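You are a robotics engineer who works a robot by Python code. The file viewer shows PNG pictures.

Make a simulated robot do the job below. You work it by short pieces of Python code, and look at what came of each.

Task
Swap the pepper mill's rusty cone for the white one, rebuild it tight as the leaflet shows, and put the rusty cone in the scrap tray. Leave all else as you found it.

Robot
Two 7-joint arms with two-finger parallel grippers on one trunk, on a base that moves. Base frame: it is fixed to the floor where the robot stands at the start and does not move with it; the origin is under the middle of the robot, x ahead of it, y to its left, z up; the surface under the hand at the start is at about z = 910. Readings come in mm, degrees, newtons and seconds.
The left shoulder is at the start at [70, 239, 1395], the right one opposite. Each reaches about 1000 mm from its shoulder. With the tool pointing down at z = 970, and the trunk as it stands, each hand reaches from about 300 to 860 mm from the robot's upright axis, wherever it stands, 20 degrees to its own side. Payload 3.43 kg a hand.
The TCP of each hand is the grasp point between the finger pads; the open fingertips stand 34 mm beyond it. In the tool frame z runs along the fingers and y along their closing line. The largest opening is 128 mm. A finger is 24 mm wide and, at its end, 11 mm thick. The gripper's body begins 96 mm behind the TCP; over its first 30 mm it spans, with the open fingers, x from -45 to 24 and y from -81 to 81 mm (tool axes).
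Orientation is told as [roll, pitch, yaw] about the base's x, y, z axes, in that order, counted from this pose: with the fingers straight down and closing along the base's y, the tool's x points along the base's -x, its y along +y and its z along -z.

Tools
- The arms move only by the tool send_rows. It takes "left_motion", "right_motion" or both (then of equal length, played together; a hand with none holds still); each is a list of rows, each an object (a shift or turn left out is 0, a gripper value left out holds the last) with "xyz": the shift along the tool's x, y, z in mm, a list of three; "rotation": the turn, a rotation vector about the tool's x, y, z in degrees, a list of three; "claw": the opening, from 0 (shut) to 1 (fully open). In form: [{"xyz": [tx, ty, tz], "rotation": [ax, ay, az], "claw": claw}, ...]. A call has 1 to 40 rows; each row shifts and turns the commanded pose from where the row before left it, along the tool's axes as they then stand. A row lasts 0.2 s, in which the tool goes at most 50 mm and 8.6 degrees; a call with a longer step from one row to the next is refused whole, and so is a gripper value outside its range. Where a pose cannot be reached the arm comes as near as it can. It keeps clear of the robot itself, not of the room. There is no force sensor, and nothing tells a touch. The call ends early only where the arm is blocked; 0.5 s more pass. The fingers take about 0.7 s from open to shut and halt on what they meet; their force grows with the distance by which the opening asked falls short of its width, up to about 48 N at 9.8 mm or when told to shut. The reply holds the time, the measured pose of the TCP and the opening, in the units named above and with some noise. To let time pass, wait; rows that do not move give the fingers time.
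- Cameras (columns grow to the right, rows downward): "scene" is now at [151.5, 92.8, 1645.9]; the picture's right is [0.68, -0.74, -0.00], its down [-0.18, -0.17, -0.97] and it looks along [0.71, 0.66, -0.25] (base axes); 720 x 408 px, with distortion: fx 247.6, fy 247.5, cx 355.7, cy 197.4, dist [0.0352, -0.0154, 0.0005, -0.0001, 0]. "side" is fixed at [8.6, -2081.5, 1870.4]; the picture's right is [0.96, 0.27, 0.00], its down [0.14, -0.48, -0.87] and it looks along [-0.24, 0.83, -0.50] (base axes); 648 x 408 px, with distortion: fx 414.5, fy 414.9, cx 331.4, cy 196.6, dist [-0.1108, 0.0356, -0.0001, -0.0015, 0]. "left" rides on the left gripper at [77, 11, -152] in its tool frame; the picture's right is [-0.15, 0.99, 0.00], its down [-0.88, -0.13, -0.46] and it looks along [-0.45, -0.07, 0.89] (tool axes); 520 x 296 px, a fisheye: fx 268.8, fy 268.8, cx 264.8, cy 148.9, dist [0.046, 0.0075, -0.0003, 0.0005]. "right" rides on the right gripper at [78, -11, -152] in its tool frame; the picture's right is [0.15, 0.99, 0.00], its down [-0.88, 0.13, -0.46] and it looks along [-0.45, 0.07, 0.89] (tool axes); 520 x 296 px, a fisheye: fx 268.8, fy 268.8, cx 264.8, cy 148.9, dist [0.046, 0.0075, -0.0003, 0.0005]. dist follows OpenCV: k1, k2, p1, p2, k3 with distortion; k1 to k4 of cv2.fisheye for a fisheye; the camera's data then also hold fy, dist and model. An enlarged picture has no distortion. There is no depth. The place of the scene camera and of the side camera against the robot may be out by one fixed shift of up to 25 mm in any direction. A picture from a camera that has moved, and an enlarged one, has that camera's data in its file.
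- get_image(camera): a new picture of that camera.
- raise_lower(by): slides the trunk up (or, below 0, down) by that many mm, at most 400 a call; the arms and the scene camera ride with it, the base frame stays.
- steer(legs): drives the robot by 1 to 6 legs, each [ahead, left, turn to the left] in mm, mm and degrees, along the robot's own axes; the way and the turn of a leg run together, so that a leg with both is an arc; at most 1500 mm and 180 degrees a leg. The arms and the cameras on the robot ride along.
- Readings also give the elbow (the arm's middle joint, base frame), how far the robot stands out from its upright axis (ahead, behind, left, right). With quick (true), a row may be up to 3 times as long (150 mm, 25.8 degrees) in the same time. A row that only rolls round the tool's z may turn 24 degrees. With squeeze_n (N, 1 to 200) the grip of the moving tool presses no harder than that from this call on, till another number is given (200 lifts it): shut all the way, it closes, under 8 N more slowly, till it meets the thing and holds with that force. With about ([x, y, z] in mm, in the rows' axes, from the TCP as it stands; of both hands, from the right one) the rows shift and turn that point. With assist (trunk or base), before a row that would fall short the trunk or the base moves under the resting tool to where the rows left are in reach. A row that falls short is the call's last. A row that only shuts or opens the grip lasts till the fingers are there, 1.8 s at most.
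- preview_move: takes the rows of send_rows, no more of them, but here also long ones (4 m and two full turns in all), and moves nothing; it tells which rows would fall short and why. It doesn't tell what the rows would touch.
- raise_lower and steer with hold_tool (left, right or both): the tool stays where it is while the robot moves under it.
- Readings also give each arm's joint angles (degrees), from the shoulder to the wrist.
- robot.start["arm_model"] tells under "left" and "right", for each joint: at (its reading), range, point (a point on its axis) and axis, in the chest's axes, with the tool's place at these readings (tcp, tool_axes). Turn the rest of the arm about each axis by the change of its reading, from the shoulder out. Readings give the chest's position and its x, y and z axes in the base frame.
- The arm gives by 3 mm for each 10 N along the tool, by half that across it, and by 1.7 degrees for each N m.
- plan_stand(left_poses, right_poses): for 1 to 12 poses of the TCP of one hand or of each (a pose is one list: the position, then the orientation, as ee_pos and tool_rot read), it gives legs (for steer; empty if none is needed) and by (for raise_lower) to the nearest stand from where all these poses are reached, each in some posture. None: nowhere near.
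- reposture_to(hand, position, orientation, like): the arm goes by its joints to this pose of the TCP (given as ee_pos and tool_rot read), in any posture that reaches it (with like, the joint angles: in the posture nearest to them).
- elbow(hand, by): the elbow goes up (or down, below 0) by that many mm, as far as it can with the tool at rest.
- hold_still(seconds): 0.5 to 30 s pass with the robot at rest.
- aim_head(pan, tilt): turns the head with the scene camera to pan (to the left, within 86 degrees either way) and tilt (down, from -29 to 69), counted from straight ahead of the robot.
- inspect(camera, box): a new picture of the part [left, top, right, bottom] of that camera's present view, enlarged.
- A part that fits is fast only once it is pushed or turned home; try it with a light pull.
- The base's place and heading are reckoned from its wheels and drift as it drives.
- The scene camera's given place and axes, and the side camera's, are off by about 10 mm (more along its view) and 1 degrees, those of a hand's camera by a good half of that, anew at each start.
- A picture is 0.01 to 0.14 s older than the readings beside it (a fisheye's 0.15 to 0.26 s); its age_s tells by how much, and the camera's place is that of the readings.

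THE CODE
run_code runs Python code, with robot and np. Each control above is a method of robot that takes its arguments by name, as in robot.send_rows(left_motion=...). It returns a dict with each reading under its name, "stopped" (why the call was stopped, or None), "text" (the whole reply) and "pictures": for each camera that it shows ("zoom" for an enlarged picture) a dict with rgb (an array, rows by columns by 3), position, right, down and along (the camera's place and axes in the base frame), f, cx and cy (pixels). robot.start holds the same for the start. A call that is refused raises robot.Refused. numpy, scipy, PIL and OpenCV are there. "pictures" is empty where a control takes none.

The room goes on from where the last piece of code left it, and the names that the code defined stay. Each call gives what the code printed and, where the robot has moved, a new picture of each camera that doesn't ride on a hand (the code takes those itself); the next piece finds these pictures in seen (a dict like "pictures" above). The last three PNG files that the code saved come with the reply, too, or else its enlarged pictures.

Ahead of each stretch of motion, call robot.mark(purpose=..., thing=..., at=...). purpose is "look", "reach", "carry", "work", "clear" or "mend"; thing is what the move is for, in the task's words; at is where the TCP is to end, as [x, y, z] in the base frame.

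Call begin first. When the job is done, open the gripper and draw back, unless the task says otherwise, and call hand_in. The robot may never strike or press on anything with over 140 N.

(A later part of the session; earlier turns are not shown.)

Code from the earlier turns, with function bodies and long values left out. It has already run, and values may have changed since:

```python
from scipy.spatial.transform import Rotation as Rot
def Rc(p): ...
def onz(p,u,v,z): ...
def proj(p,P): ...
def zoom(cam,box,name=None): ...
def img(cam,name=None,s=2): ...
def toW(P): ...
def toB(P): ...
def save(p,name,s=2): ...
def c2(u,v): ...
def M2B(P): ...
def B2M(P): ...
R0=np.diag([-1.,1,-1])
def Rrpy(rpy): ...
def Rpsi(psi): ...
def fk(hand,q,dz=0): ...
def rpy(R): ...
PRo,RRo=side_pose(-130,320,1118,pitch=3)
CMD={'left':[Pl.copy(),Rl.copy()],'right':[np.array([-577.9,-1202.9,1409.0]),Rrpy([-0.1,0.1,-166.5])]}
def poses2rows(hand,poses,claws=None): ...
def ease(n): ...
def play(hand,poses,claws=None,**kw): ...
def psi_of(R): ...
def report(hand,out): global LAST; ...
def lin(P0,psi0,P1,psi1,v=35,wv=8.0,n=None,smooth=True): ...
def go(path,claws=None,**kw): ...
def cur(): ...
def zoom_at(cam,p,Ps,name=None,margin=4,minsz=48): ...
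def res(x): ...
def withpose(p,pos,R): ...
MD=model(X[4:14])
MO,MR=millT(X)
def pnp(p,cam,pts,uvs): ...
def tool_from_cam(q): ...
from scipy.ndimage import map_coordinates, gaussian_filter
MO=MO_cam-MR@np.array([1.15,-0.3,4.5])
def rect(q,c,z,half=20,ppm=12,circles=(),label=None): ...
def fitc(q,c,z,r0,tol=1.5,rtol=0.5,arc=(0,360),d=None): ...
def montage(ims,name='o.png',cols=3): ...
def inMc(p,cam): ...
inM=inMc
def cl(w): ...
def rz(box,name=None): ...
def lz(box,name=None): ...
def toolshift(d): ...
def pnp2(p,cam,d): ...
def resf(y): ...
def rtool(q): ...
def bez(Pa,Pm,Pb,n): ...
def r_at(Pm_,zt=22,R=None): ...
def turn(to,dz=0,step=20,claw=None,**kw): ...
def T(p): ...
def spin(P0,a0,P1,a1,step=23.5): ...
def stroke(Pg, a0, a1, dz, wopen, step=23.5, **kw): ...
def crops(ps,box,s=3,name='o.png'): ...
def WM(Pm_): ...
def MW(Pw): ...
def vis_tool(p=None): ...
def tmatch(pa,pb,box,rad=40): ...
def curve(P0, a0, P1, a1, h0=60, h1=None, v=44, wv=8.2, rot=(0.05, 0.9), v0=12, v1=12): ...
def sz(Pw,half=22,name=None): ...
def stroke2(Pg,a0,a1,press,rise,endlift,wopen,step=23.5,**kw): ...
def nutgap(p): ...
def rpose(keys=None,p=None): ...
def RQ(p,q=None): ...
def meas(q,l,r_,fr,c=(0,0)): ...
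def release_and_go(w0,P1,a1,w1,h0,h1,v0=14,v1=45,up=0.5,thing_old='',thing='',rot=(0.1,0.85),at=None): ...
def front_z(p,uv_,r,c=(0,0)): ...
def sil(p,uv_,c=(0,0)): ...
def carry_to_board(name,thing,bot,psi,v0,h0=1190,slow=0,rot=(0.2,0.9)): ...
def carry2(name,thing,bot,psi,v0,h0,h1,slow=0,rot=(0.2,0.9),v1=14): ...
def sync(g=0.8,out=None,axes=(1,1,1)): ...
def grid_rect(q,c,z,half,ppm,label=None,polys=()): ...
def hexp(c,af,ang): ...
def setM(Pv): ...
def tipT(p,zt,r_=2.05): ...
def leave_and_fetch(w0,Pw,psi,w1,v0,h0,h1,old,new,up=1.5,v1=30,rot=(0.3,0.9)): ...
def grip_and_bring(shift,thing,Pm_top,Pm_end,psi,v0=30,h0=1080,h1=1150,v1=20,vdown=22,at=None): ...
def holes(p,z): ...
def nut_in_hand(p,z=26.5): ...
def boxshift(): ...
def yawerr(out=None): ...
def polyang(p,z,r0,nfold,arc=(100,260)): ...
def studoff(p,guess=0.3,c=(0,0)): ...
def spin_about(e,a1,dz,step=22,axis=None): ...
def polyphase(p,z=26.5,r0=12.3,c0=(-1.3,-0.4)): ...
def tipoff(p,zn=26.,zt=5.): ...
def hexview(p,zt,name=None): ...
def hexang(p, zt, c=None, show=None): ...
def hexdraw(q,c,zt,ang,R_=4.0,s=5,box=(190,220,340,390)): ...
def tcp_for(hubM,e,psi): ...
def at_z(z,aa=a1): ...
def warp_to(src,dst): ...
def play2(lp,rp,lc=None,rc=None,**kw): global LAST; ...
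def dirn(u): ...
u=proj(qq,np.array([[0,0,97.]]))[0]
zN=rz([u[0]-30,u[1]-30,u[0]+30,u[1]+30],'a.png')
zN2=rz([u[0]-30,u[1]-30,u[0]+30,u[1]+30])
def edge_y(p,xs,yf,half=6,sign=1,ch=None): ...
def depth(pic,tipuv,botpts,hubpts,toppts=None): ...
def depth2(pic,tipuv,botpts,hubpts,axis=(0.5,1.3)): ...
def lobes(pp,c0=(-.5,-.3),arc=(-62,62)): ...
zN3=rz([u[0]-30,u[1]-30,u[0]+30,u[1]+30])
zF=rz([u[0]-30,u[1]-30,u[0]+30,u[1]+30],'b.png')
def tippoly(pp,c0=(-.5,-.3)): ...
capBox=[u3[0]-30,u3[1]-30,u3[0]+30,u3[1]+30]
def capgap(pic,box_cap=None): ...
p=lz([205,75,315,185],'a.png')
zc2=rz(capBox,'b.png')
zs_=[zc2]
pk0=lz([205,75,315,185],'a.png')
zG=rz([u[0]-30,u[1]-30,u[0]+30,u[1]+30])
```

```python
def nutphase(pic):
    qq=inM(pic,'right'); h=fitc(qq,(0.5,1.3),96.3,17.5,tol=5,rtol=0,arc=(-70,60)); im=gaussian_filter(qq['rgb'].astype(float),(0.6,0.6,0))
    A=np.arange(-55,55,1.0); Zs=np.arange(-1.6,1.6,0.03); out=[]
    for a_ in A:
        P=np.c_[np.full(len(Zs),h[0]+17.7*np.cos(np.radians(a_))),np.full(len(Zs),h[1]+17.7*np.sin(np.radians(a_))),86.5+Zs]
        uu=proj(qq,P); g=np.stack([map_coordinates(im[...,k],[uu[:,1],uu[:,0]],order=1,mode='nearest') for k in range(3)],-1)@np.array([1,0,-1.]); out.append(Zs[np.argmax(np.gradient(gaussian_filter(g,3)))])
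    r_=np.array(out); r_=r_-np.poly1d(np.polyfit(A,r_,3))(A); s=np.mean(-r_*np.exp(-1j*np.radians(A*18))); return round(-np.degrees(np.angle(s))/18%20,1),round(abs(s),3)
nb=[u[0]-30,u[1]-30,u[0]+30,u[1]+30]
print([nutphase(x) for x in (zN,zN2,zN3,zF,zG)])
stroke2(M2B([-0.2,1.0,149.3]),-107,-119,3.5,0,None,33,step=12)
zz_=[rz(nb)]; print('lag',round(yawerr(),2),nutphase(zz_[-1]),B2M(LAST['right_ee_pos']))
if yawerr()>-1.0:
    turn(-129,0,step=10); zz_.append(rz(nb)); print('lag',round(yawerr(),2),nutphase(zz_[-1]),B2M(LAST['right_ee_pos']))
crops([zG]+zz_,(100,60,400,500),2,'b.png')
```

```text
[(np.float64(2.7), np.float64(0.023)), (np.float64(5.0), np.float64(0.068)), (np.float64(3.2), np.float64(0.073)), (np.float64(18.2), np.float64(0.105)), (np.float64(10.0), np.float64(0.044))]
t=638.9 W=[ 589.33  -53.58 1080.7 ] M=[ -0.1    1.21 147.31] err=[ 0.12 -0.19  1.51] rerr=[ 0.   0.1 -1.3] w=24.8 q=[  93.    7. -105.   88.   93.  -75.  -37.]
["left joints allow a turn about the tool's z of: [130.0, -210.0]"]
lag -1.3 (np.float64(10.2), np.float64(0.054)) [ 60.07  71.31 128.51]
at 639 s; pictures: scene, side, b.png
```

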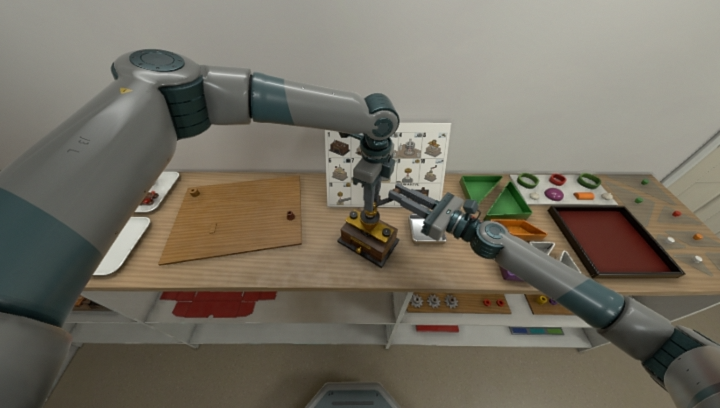

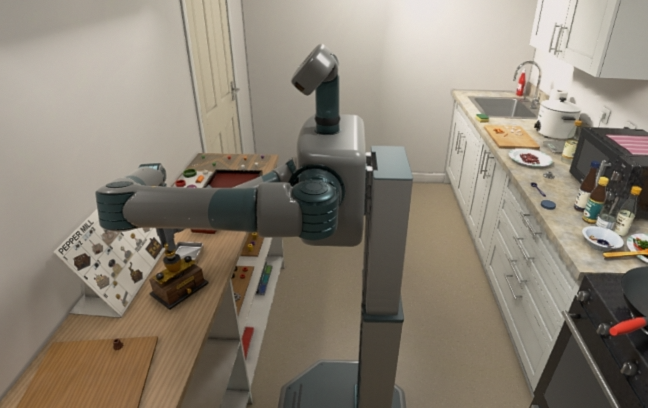

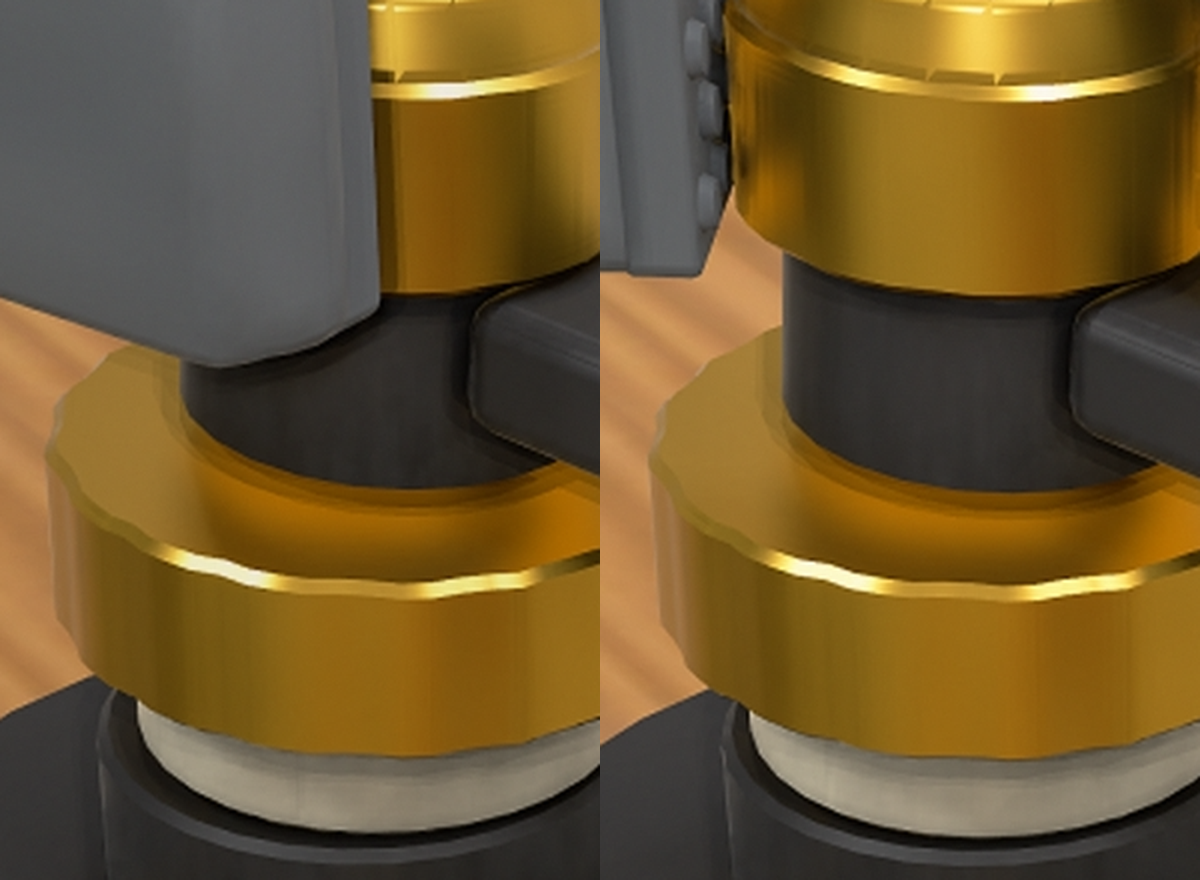

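```python
P,a=cur(); Pu=np.r_[P[:2],MO[2]+148.0]
Pr=CMD['right'][0].copy(); Pend=M2B([235,-45,135])
rp0=[(P_,RRo) for P_ in bez(Pr,M2B([185,56,134]),Pend,12)]
print(robot.preview_move(right_motion=poses2rows('right',rp0,None))['text'])
robot.mark(purpose="clear",thing="brass cap and crank knob",at=list(map(float,M2B([0,0,180]))))
r=play2([(Pu,a+1.5),(Pu,a+1.5)],[(Pr,RRo),(Pr,RRo)],[None,cl(34)],[None,cl(46)])
pf=lz([160,40,360,240],'c.png')
P1=toB([685,218,917.0]); robot.mark(purpose="reach",thing="rusty cone",at=list(map(float,P1)))
path=curve(Pu,a+1.5,P1,0,h0=1150,h1=1060,v0=30,v1=30,rot=(0.1,0.88)); print(len(path))
r=play2(path,rp0,None,[None]*5+list(np.linspace(cl(46),cl(70),4)))
p=lz([205,75,315,185],'a.png'); q=T(p); print(fitc(q,(0,0),20.5,9.6,tol=4,rtol=0.6))
img('right','b.png')
```

```text
every row is in reach
t=639.9 W=[ 614.95 -140.75 1061.6 ] M=[ 57.89  71.14 128.21] err=[-1.14  0.11 -0.02] rerr=[-0.19  0.01  0.23] w=46.1 q=[ 21.  48. -47. 108. 134.  -6.  94.]
["left joints allow a turn about the tool's z of: [130.0, -210.0]", "right joints allow a turn about the tool's z of: [100.0, -290.0]"]
t=639.9 W=[ 589.15  -53.43 1078.8 ] M=[ -0.13   0.98 145.41] err=[-0.05 -0.05 -2.59] rerr=[ 0.1  0.1 -0. ] w=33.6 q=[  93.    7. -105.   89.   93.  -75.  -37.]
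["left joints allow a turn about the tool's z of: [130.0, -210.0]", "right joints allow a turn about the tool's z of: [100.0, -290.0]"]
27
t=645.7 W=[ 418.71 -224.24 1067.8 ] M=[236.75 -45.   134.41] err=[-0.98 -1.46 -0.59] rerr=[-0.3  -0.1   0.01] w=69.7 q=[-27.  52.  -9. 128. 140. -16.  78.]
["left joints allow a turn about the tool's z of: [210.0, -120.0]", "right joints allow a turn about the tool's z of: [110.0, -280.0]"]
t=645.7 W=[685.69 217.57 914.7 ] M=[-278.84  -70.31  -18.69] err=[ 0.69 -0.43 -2.3 ] rerr=[-0.4  0.  -0.2] w=33.6 q=[  80.   28. -112.   73.   89.  -62.   47.]
["left joints allow a turn about the tool's z of: [210.0, -120.0]", "right joints allow a turn about the tool's z of: [110.0, -280.0]"]
[ 0.73 -0.19 10.05]
at 646 s; pictures: scene, side, c.png, a.png, b.png
```

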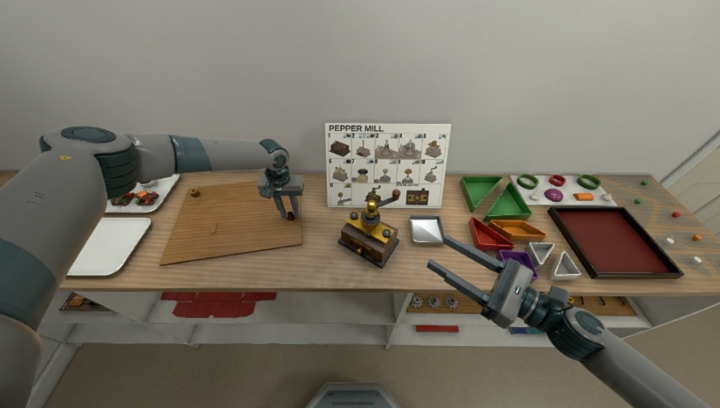

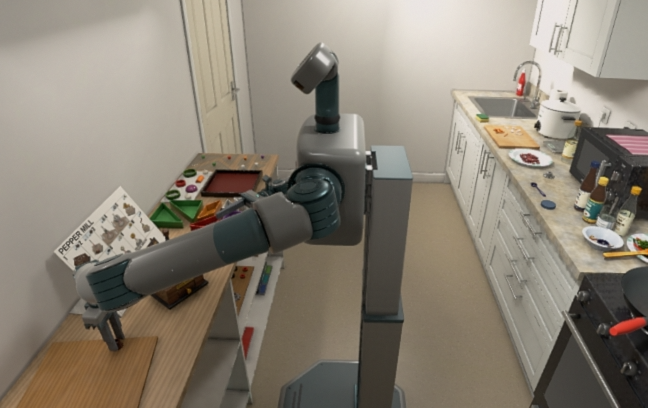

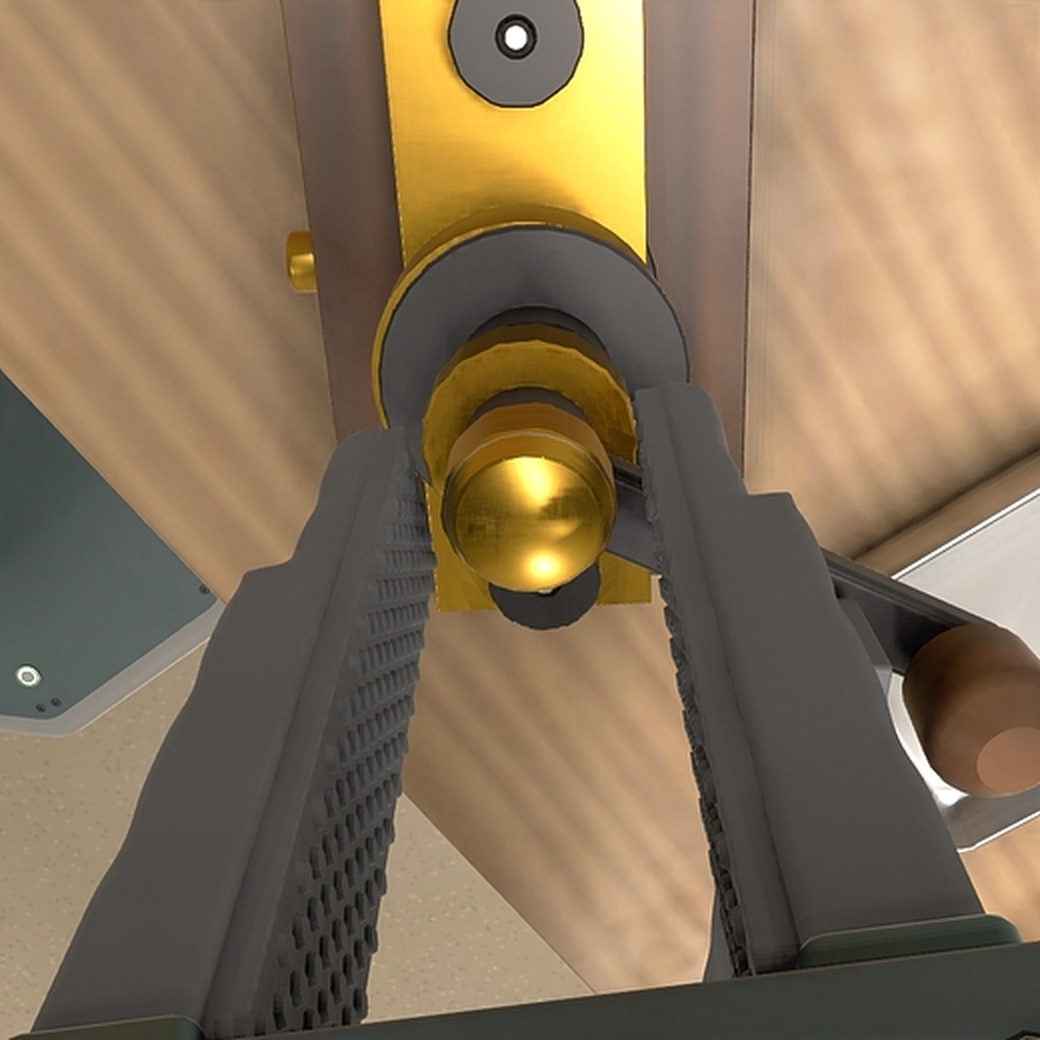

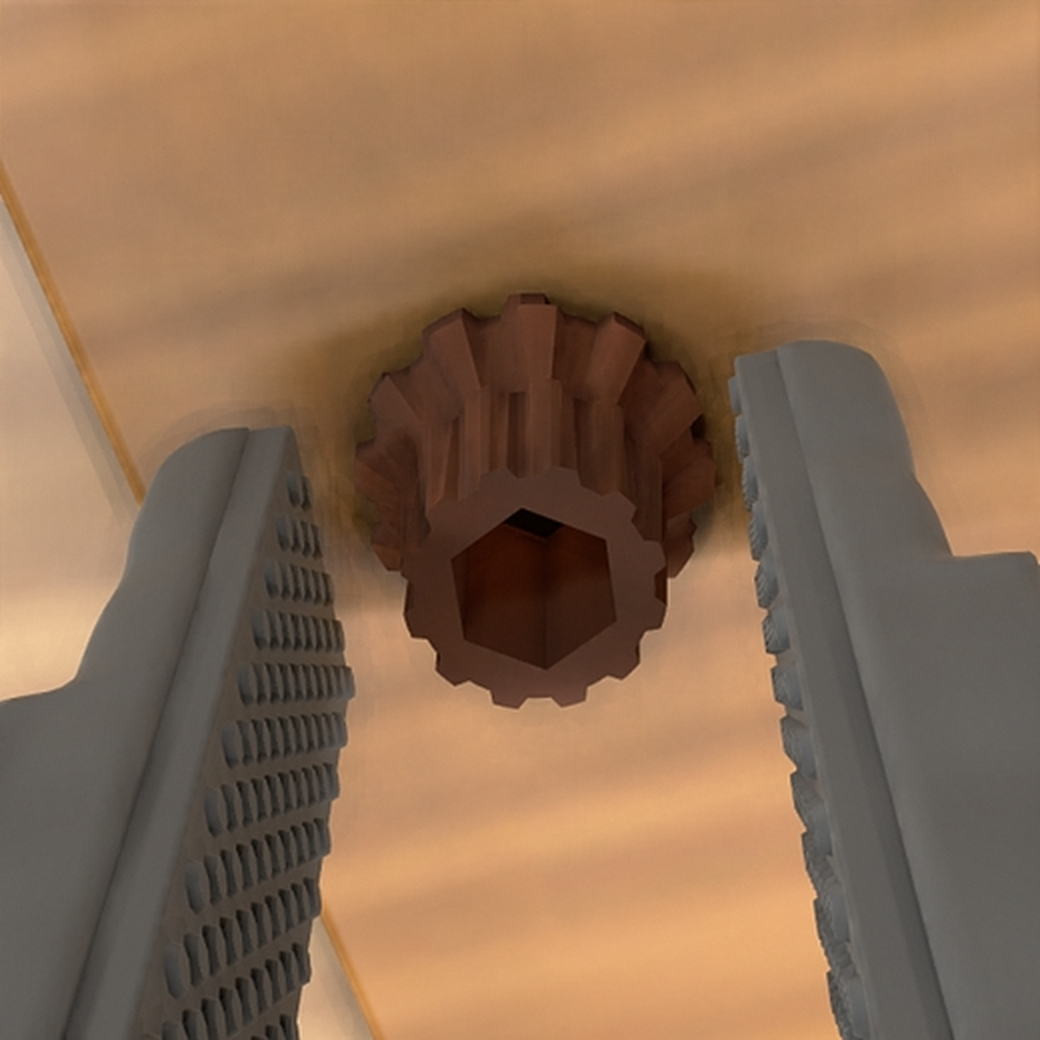

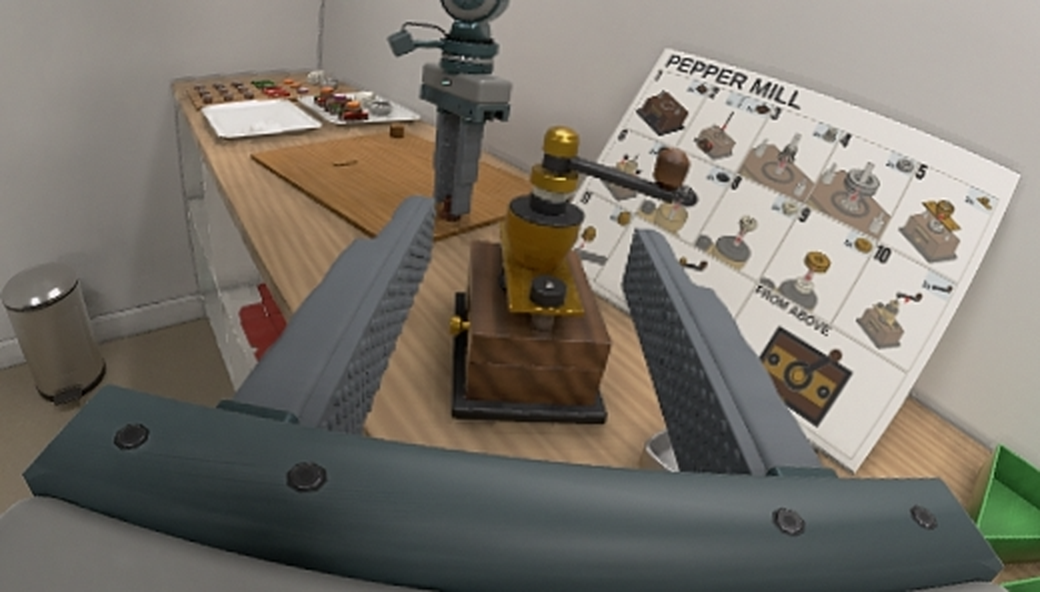

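```python
zt_=zoom('scene',[375,190,481,250]); save(zt_,'a.png',2); print(zt_['rgb'].shape)
z2_=zoom('scene',[400,160,700,300]); save(z2_,'b.png',2)
```

```text
(411, 720, 3)
at 646 s; pictures: a.png, b.png
```

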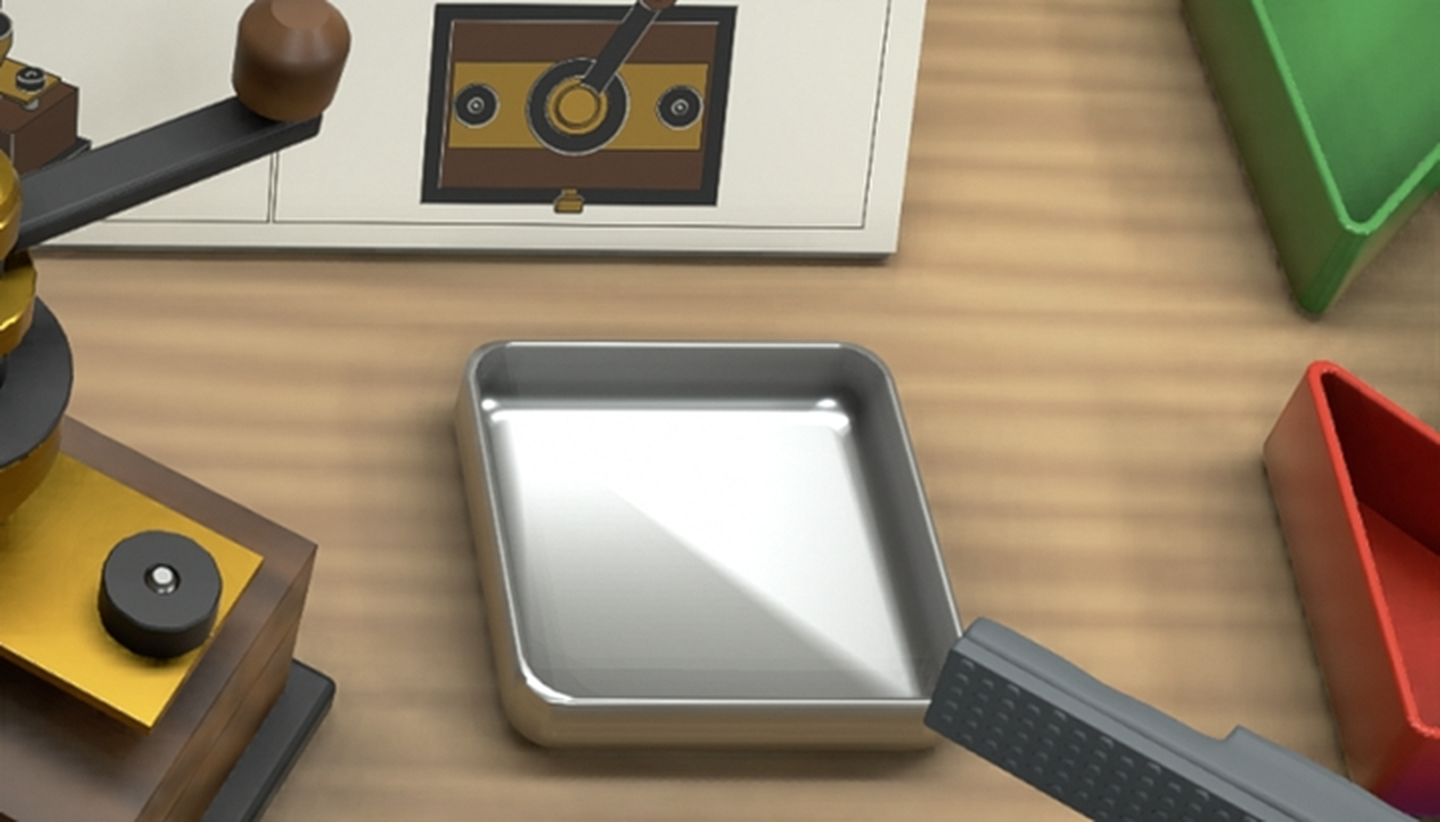

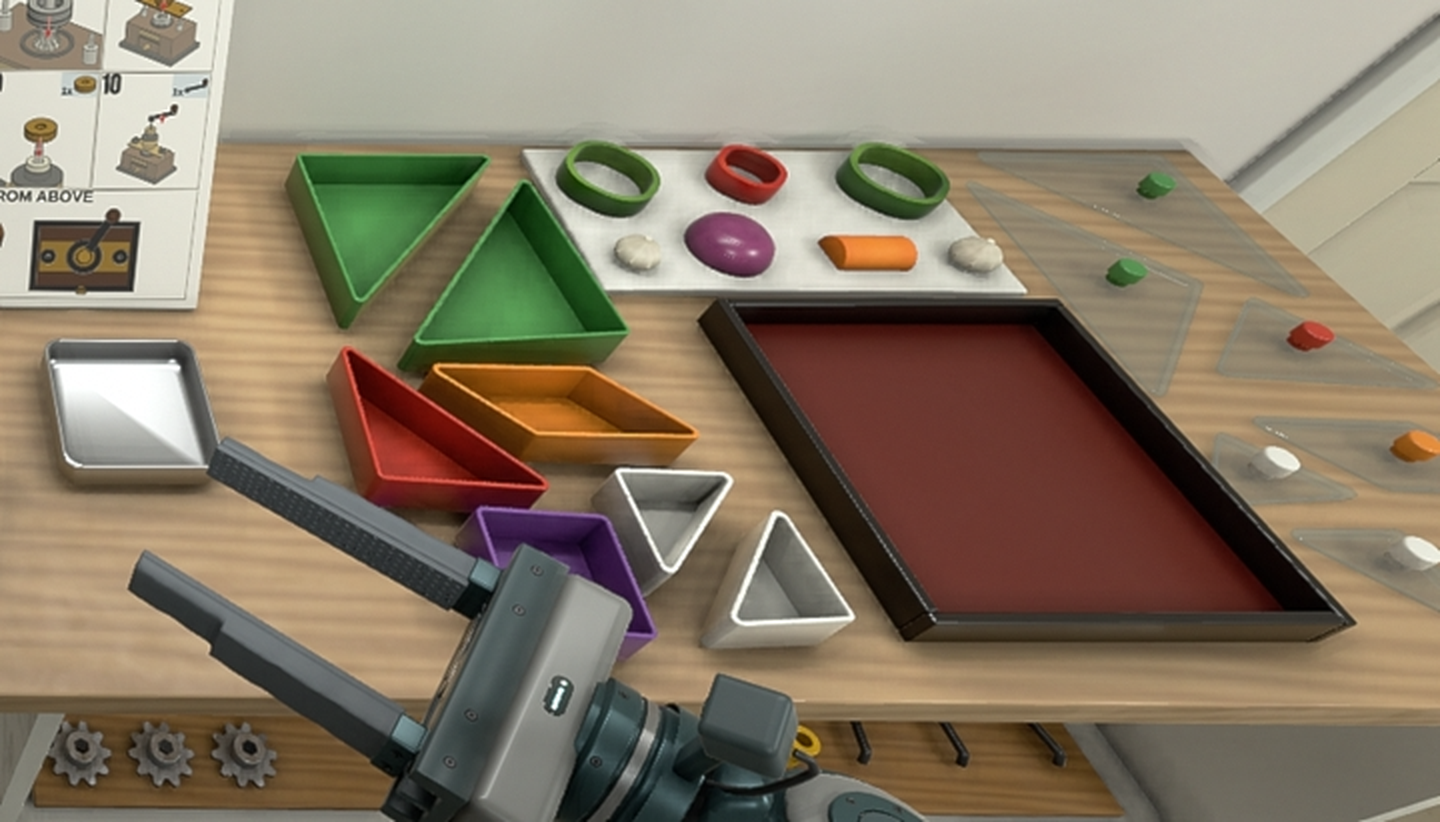

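```python
qs=inM(zt_,'scene'); s=onz(qs,*c2(163,575),35.45); d=np.array([58,0,35.45])-s; print(d); qs=withpose(qs,qs['position']+d,Rc(qs))
WW=lambda Pm: np.round(toW(M2B(Pm)),1)
print({k:np.round(v,1) for k,v in MD.items()})
for zr in (-52,-48):
    print(zr,[WW(onz(qs,*c2(*uv),zr)) for uv in [(680,343),(760,704),(495,520),(927,520)]])
print('foot',[WW(onz(qs,*c2(*uv),-73)) for uv in [(740,748),(600,256),(895,256)]])
print('knob',WW(onz(qs,*c2(296,8),138)))
print('W z of M z -73:',MO[2]-73)
```

```text
[ 0.17  0.49 -0.  ]
{'studL': array([-58. ,   0. ,  35.4]), 'labTL': array([-35.2, -50. ,  -5.5]), 'labBL': array([-35.2, -50. , -18.9]), 'plFL': array([-71.7, -25.7,  22.2]), 'boxFL': array([-74.6, -49.7,   0. ]), 'plBL': array([-71.7,  25.7,  22.2]), 'boxBL': array([-74.6,  49.7,   0. ]), 'studR': array([58. ,  0. , 35.4]), 'labTR': array([ 35.2, -50. ,  -5.5]), 'labBR': array([ 35.2, -50. , -18.9]), 'plFR': array([ 71.7, -25.7,  22.2]), 'boxFR': array([ 74.6, -49.7,   0. ]), 'plBR': array([71.7, 25.7, 22.2]), 'boxBR': array([74.6, 49.7,  0. ])}
-52 [array([ 684.6, -254.6,  881.4]), array([ 576.6, -252.7,  881.4]), array([ 629.8, -198.1,  881.4]), array([ 628.8, -305. ,  881.4])]
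-48 [array([ 681.5, -253.2,  885.4]), array([ 574.1, -251.3,  885.4]), array([ 627.1, -197. ,  885.4]), array([ 626.1, -303.3,  885.4])]
foot [array([ 577.2, -252.7,  860.4]), array([ 730.8, -246. ,  860.4]), array([ 730. , -326.2,  860.4])]
knob [ 625.6 -125.4 1071.4]
W z of M z -73: 860.3944796858766
at 646 s; pictures: none, as the robot has not moved
```

```python
sync(0.8)
P,a=cur(); Pg=toolshift([0.0,0.1,0]); Pt=toB([630,-255,912]); Pe=toB([630,-255,906.0])
path=curve(Pg,a,Pt,0,h0=1230,h1=1270,v0=25,v1=45)+[((Pt+Pe)/2,0),(Pe,0)]
Wp=np.array([toW(x) for x,_ in path]); print(np.round(Wp).astype(int).tolist())
dense=np.concatenate([np.linspace(Wp[i],Wp[i+1],10) for i in range(len(Wp)-1)])
near=dense[(dense[:,1]<20)&(dense[:,1]>-175)]; print('lowest over the mill',near[:,2].min()-47)
body=dense[(dense[:,1]>-225)&(dense[:,1]<50)]; print('body',body[:,2].min()+96)
CMDs=[x.copy() for x in CMD['left']]; print(robot.preview_move(left_motion=poses2rows('left',[(x,Rpsi(b)) for x,b in path[1::2]],None))['text'])
assert near[:,2].min()-47>1085
robot.mark(purpose="carry",thing="rusty cone",at=list(map(float,Pe)))
go([(Pg,a),(Pg,a)],[None,0]); r=go(path)
p=lz([150,20,380,250],'a.png'); zt2=zoom('scene',[390,200,470,250]); save(zt2,'b.png',2)
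```

```text
[[686, 218, 923], [686, 218, 936], [686, 217, 954], [685, 215, 976], [685, 210, 1001], [684, 201, 1029], [682, 187, 1057], [680, 167, 1086], [676, 141, 1112], [673, 109, 1135], [669, 74, 1153], [664, 35, 1166], [659, -6, 1174], [654, -48, 1175], [649, -89, 1170], [645, -128, 1158], [641, -164, 1140], [637, -194, 1116], [634, -218, 1087], [632, -235, 1057], [631, -246, 1027], [630, -252, 998], [630, -255, 973], [630, -255, 951], [630, -255, 933], [630, -255, 920], [630, -255, 912], [630, -255, 909], [630, -255, 906]]
lowest over the mill 1084.5995230074357
body 1173.3556004410652
left hand would fall short: row 11, 12, 13, 14 (row 11: joint 2 at its end (1 is at the shoulder); short by 43.0 mm and 0.0 degrees; no clear posture reaches the last pose from here; it does with the base 71.0 mm ahead and -71.0 to the left; it does with the tool turned by [16.0, 26.0, 0.0] degrees about the base axes; with assist the robot looks for a place from which the rows are in reach)
Traceback (most recent call last):
  File "code175", line 9, in <module>
    assert near[:,2].min()-47>1085
           ^^^^^^^^^^^^^^^^^^^^^^^
AssertionError
at 646 s; pictures: scene, side
```

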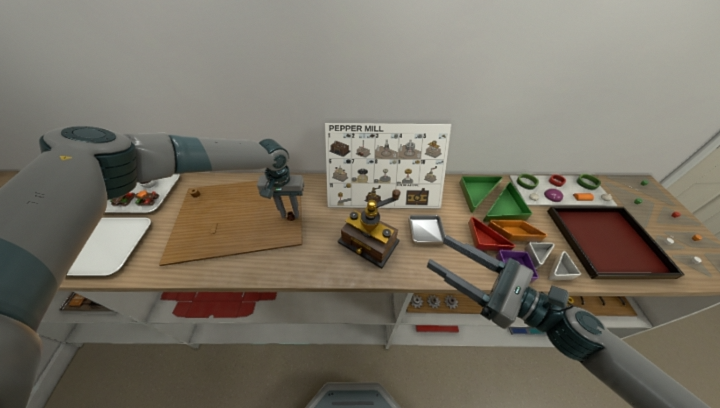

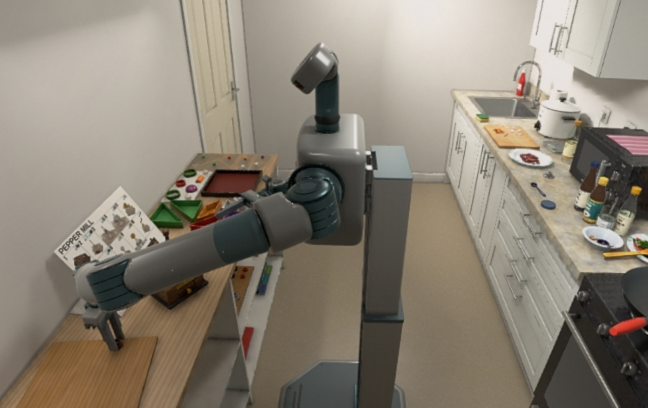

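```python
def pv(Pw,R=None,psi=0):
    R=Rpsi(psi) if R is None else R
    rows=poses2rows('left',[(toB([680,150,1150]),Rpsi(0)),(toB([Pw[0],Pw[1]+40,1150]),R),(toB([Pw[0],Pw[1],1000]),R),(toB(Pw),R)],None)
    return robot.preview_move(left_motion=rows)['text']
for Pw in ([630,-228,906],[605,-228,906],[655,-228,906],[605,-240,906]): print(Pw,pv(Pw))
rpy=lambda R: [float(v) for v in Rot.from_matrix(R@R0.T).as_euler('xyz',degrees=True)]
print(rpy(Rpsi(0)),LAST['left_tool_rot'])
poses=[list(map(float,toB(w)))+rpy(Rpsi(0)) for w in ([630,-252,906],[630,-245,1050],[645,-128,1165])]
print(robot.plan_stand(left_poses=poses)['text'])
print(robot.start['arm_model']['left']); print(LAST['text'])
```

```text
[630, -228, 906] left hand would fall short: row 4 (row 4: joint 2 at its end (1 is at the shoulder); short by 56.0 mm and 0.0 degrees; the last pose is in reach with the trunk moved by -100.0 mm; with assist the robot looks for a place from which the rows are in reach)
[605, -228, 906] every row is in reach
[655, -228, 906] left hand would fall short: row 3, 4 (row 3: joint 2 at its end (1 is at the shoulder); short by 25.0 mm and 0.0 degrees; the last pose is in reach with the trunk moved by -200.0 mm; with assist the robot looks for a place from which the rows are in reach)
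[605, -240, 906] left hand would fall short: row 4 (row 4: joint 2 at its end (1 is at the shoulder); short by 41.0 mm and 0.0 degrees; the last pose is in reach with the trunk moved by -50.0 mm; with assist the robot looks for a place from which the rows are in reach)
[0.0, 0.0, -166.39999999999998] [0.4, 0.0, -166.2]
legs: [[75.0, -150.0, 0.0]]
by: -100.0
{'at': [21.77, 114.63, -4.14, 116.32, 119.03, -95.96, 22.23], 'range': [[-66.0, 170.0], [-23.0, 147.0], [-147.0, 147.0], [2.0, 144.0], [-164.0, 164.0], [-115.0, 115.0], [-172.0, 172.0]], 'point': [[66.4, 160.6, 0.8], [66.4, 236.8, 1.0], [46.4, 353.5, 50.9], [30.8, 626.8, 177.6], [139.1, 613.3, 204.9], [349.8, 527.2, 229.4], [350.0, 527.3, 174.4]], 'axis': [[0.0, -1.0, -0.0019], [0.9278, -0.0007, 0.3732], [0.1555, -0.9082, -0.3884], [0.2714, 0.4174, -0.8673], [-0.9203, 0.3763, -0.1068], [-0.378, -0.9258, -0.0044], [-0.0045, -0.0029, 1.0]], 'slides': [False, False, False, False, False, False, False], 'tcp': [350.8, 527.8, -6.6], 'tool_axes': [[-1.0, -0.0004, -0.0045], [-0.0004, 1.0, 0.0029], [0.0045, 0.0029, -1.0]]}
time: 645.7
left_ee_pos: [-847.6, -1466.4, 914.7]
left_tool_rot: [0.4, 0.0, -166.2]
left_gripper_width: 33.6
left_joint angles: [80.1, 27.5, -112.5, 72.7, 88.9, -61.7, 47.4]
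left_elbow: [-582.0, -1604.2, 1313.0]
right_ee_pos: [-692.0, -974.2, 1067.8]
right_tool_rot: [0.1, 86.9, 63.4]
right_gripper_width: 69.7
right_joint angles: [-27.1, 52.4, -8.9, 128.0, 139.6, -15.7, 78.0]
right_elbow: [-346.8, -531.2, 1145.0]
left joints allow a turn about the tool's z of: [210.0, -120.0]
right joints allow a turn about the tool's z of: [110.0, -280.0]
trunk travel left (down, up): [-872.0, 68.0]
robot x, y, heading: [-232.3, -1093.7, -166.4]
stands out: [743.0, 299.0, 495.0, 665.0]
chest position: [-236.3, -1096.4, 1393.5]
chest axes: [[-0.972, -0.2349, -0.0031], [0.2349, -0.972, 0.0007], [-0.0031, 0.0, 1.0]]
head pan, tilt: [-0.1, 48.1]
at 646 s; pictures: scene, side
```

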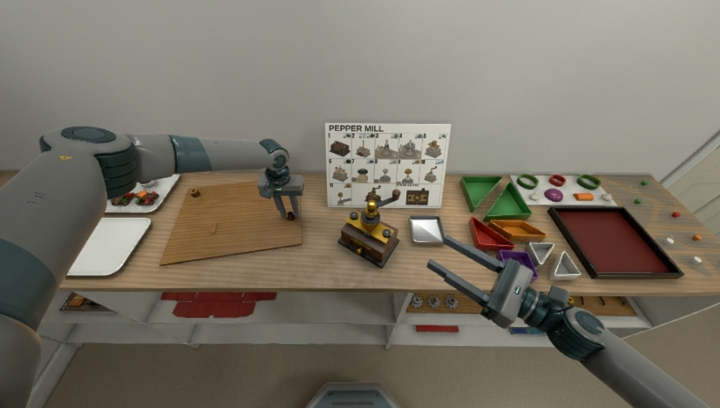

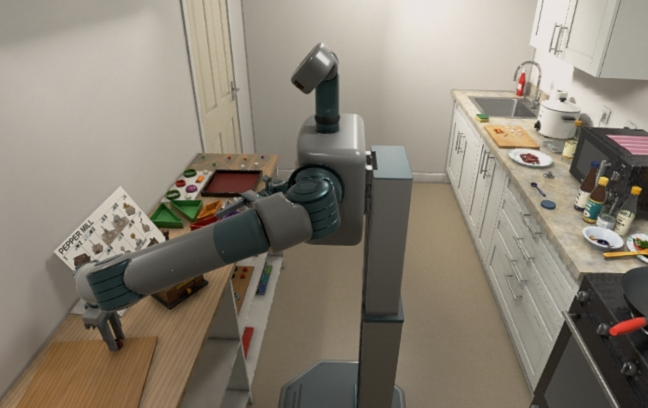

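```python
print(pv([630,-92,906]))
P,a=cur(); Pg=toolshift([0.0,0.1,0]); Pm=toB([662,150,1168])
up=[(x,0) for x in bez(Pg,Pg+np.array([0,0,250.]),Pm,9)]
print(np.round([toW(x) for x,_ in up]).astype(int).tolist(), max(np.linalg.norm(up[i+1][0]-up[i][0]) for i in range(8)),np.linalg.norm(up[0][0]-Pg))
robot.mark(purpose="carry",thing="rusty cone",at=list(map(float,toB([630,-252,907]))))
go([(Pg,a),(Pg,a)],[None,0]); r=go(up)
assert not r['stopped'] and 15<r['left_gripper_width']<24
r=robot.steer(legs=[[0,-160,0]]); print(r['text'])
for h in ('left','right'): CMD[h]=[np.array(r[h+'_ee_pos']),CMD[h][1] if False else Rrpy(r[h+'_tool_rot'])]
LAST=r; print(toW(r['left_ee_pos']))
pl=img('left','a.png')
```

```text
every row is in reach
[[685, 217, 950], [685, 216, 995], [683, 212, 1042], [681, 205, 1085], [678, 196, 1120], [674, 184, 1145], [669, 172, 1160], [665, 159, 1166], [662, 150, 1168]] 47.02602385510048 35.04682067077571
t=646.5 W=[685.68 217.98 914.4 ] M=[-279.18  -70.54  -18.99] err=[ 0.13  0.23 -0.76] rerr=[0.2 0.  0. ] w=20.2 q=[  80.   28. -112.   72.   89.  -62.   47.]
["left joints allow a turn about the tool's z of: [210.0, -120.0]"]
t=648.7 W=[ 662.37  150.98 1167.5 ] M=[-210.58  -52.45  234.11] err=[ 0.37  0.98 -0.5 ] rerr=[-0.1  0.1  0. ] w=20.2 q=[ 102.   28. -107.   89.  101.  -79.   58.]
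["left joints allow a turn about the tool's z of: [230.0, -130.0]"]
time: 651.0
left_ee_pos: [-877.5, -1240.1, 1166.2]
left_tool_rot: [0.0, 0.0, -166.5]
left_gripper_width: 20.2
left_joint angles: [102.0, 28.1, -107.1, 89.0, 100.9, -78.9, 58.3]
left_elbow: [-611.1, -1445.5, 1466.1]
right_ee_pos: [-728.7, -820.0, 1067.5]
right_tool_rot: [-2.9, 87.0, 60.8]
right_gripper_width: 69.7
right_joint angles: [-27.1, 52.6, -8.7, 128.2, 139.8, -15.6, 78.3]
right_elbow: [-382.3, -377.2, 1139.4]
trunk travel left (down, up): [-871.0, 69.0]
robot x, y, heading: [-269.6, -942.7, -166.4]
stands out: [716.0, 299.0, 495.0, 665.0]
chest position: [-273.5, -941.7, 1389.9]
chest axes: [[-0.9721, -0.2344, -0.003], [0.2344, -0.9721, 0.0003], [-0.003, -0.0005, 1.0]]
head pan, tilt: [-0.1, 48.1]
[ 661.53   -9.42 1166.2 ]
at 651 s; pictures: scene, side, a.png
```

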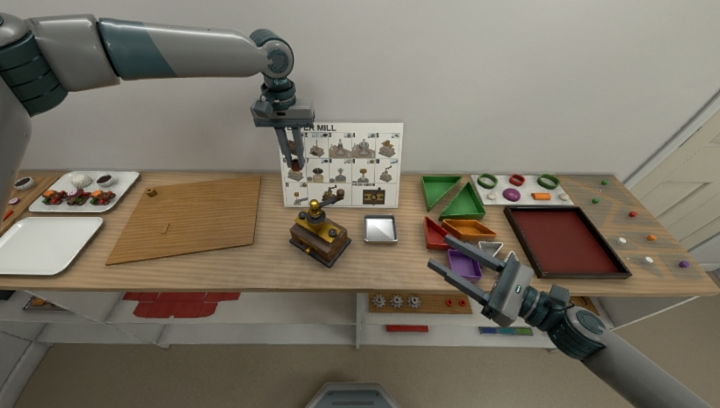

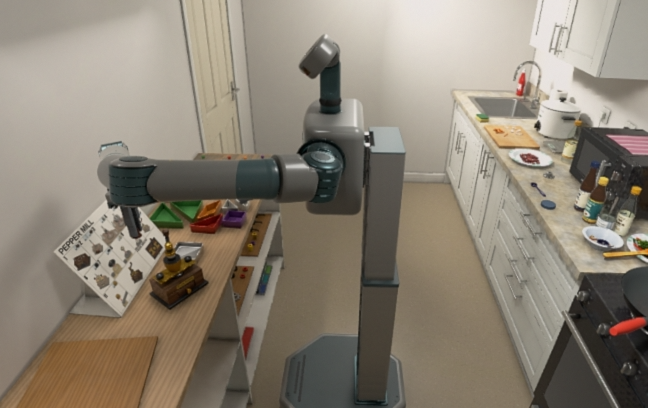

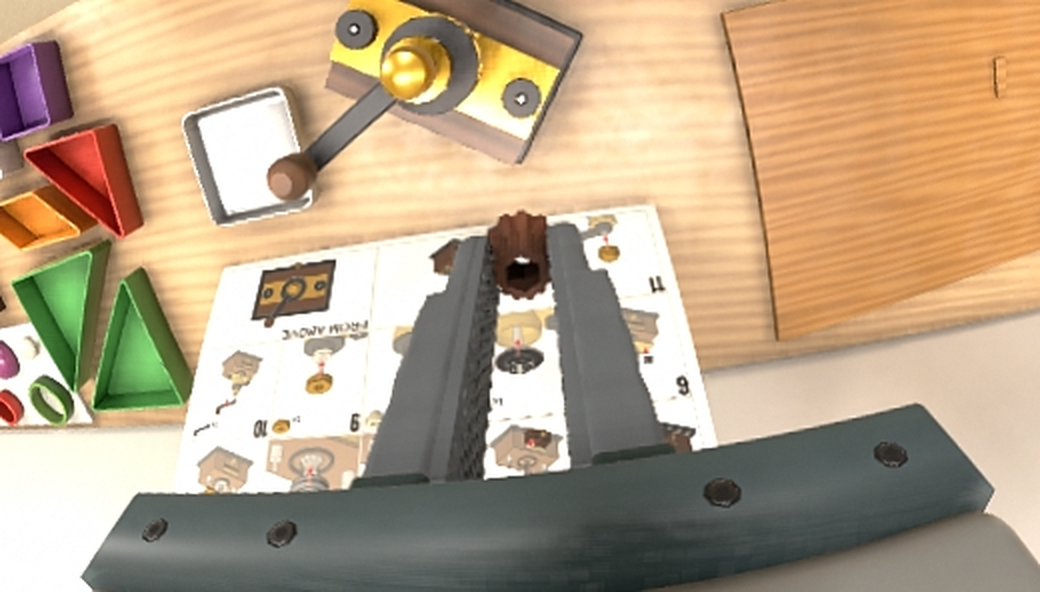

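```python
q=inM(pl,'left'); dr=[onz(q,*c2(*uv),35.45)[:2]-np.array(m) for uv,m in (((355,29),(58,0)),((521,99),(-58,0)))]; print(dr)
d=np.r_[np.mean(dr,0),0]; print('crank',np.degrees(np.arctan2(*(onz(q,*c2(283,185),138)[:2]-onz(q,*c2(402,73),128)[:2])[::-1])))
assert np.linalg.norm(d)<15
dB=MR@d; CMD['left'][1]=Rpsi(0)
P,a=cur(); A=toB([630,-254,955])+dB; Pe=toB([630,-254,906.0])+dB; C=toB([634,-262,1185])+dB
s=np.linspace(0,1,400)[:,None]; B=(1-s)**2*P+2*s*(1-s)*C+s*s*A; B=np.r_[B,[Pe+[0,0,5]]]
L=np.r_[0,np.cumsum(np.linalg.norm(np.diff(B,axis=0),axis=1)+1e-9)]; n=int(np.ceil(L[-1]*1.42/44)); uu=np.linspace(0,1,n+1)[1:]; uu=0.18*uu+0.82*(3*uu*uu-2*uu**3)
path=[(np.array([np.interp(x*L[-1],L,B[:,k]) for k in range(3)]),0) for x in uu]+[(Pe+[0,0,2.2],0),(Pe,0)]
Wp=np.array([toW(x-dB) for x,_ in path]); print(np.round(Wp).astype(int).tolist())
WB=np.array([toW(x-dB) for x in B]); print('cone bottom over knob',WB[(WB[:,1]>-170)][:,2].min()-46)
assert WB[(WB[:,1]>-170)][:,2].min()-46>1078
t=robot.preview_move(left_motion=poses2rows('left',[(x,Rpsi(b)) for x,b in path],None))['text']; print(t); assert t.startswith('every')
robot.mark(purpose="carry",thing="rusty cone",at=list(map(float,Pe)))
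r=go(path)
p=lz([150,20,380,250],'a.png'); zt2=zoom('scene',[340,200,420,250]); save(zt2,'b.png',2)
```

```text
[array([-0.31, -1.16]), array([ 0.83, -0.75])]
crank 63.23420782530261
[[661, -20, 1167], [659, -40, 1168], [656, -67, 1167], [652, -100, 1164], [648, -137, 1155], [643, -174, 1139], [639, -207, 1113], [635, -232, 1078], [633, -246, 1040], [631, -253, 1002], [630, -254, 969], [630, -254, 941], [630, -254, 922], [630, -254, 911], [630, -254, 908], [630, -254, 906]]
cone bottom over knob 1095.6742043077618
every row is in reach
t=654.3 W=[ 627.96 -254.08  909.  ] M=[144.63 145.24 -24.39] err=[-1.1 -0.4  3. ] rerr=[-0.1 -0.1  0.1] w=20.2 q=[  78.   -5. -114.   61.   91.  -64.   68.]
["left joints allow a turn about the tool's z of: [240.0, -100.0]"]
at 654 s; pictures: scene, side, a.png, b.png
```

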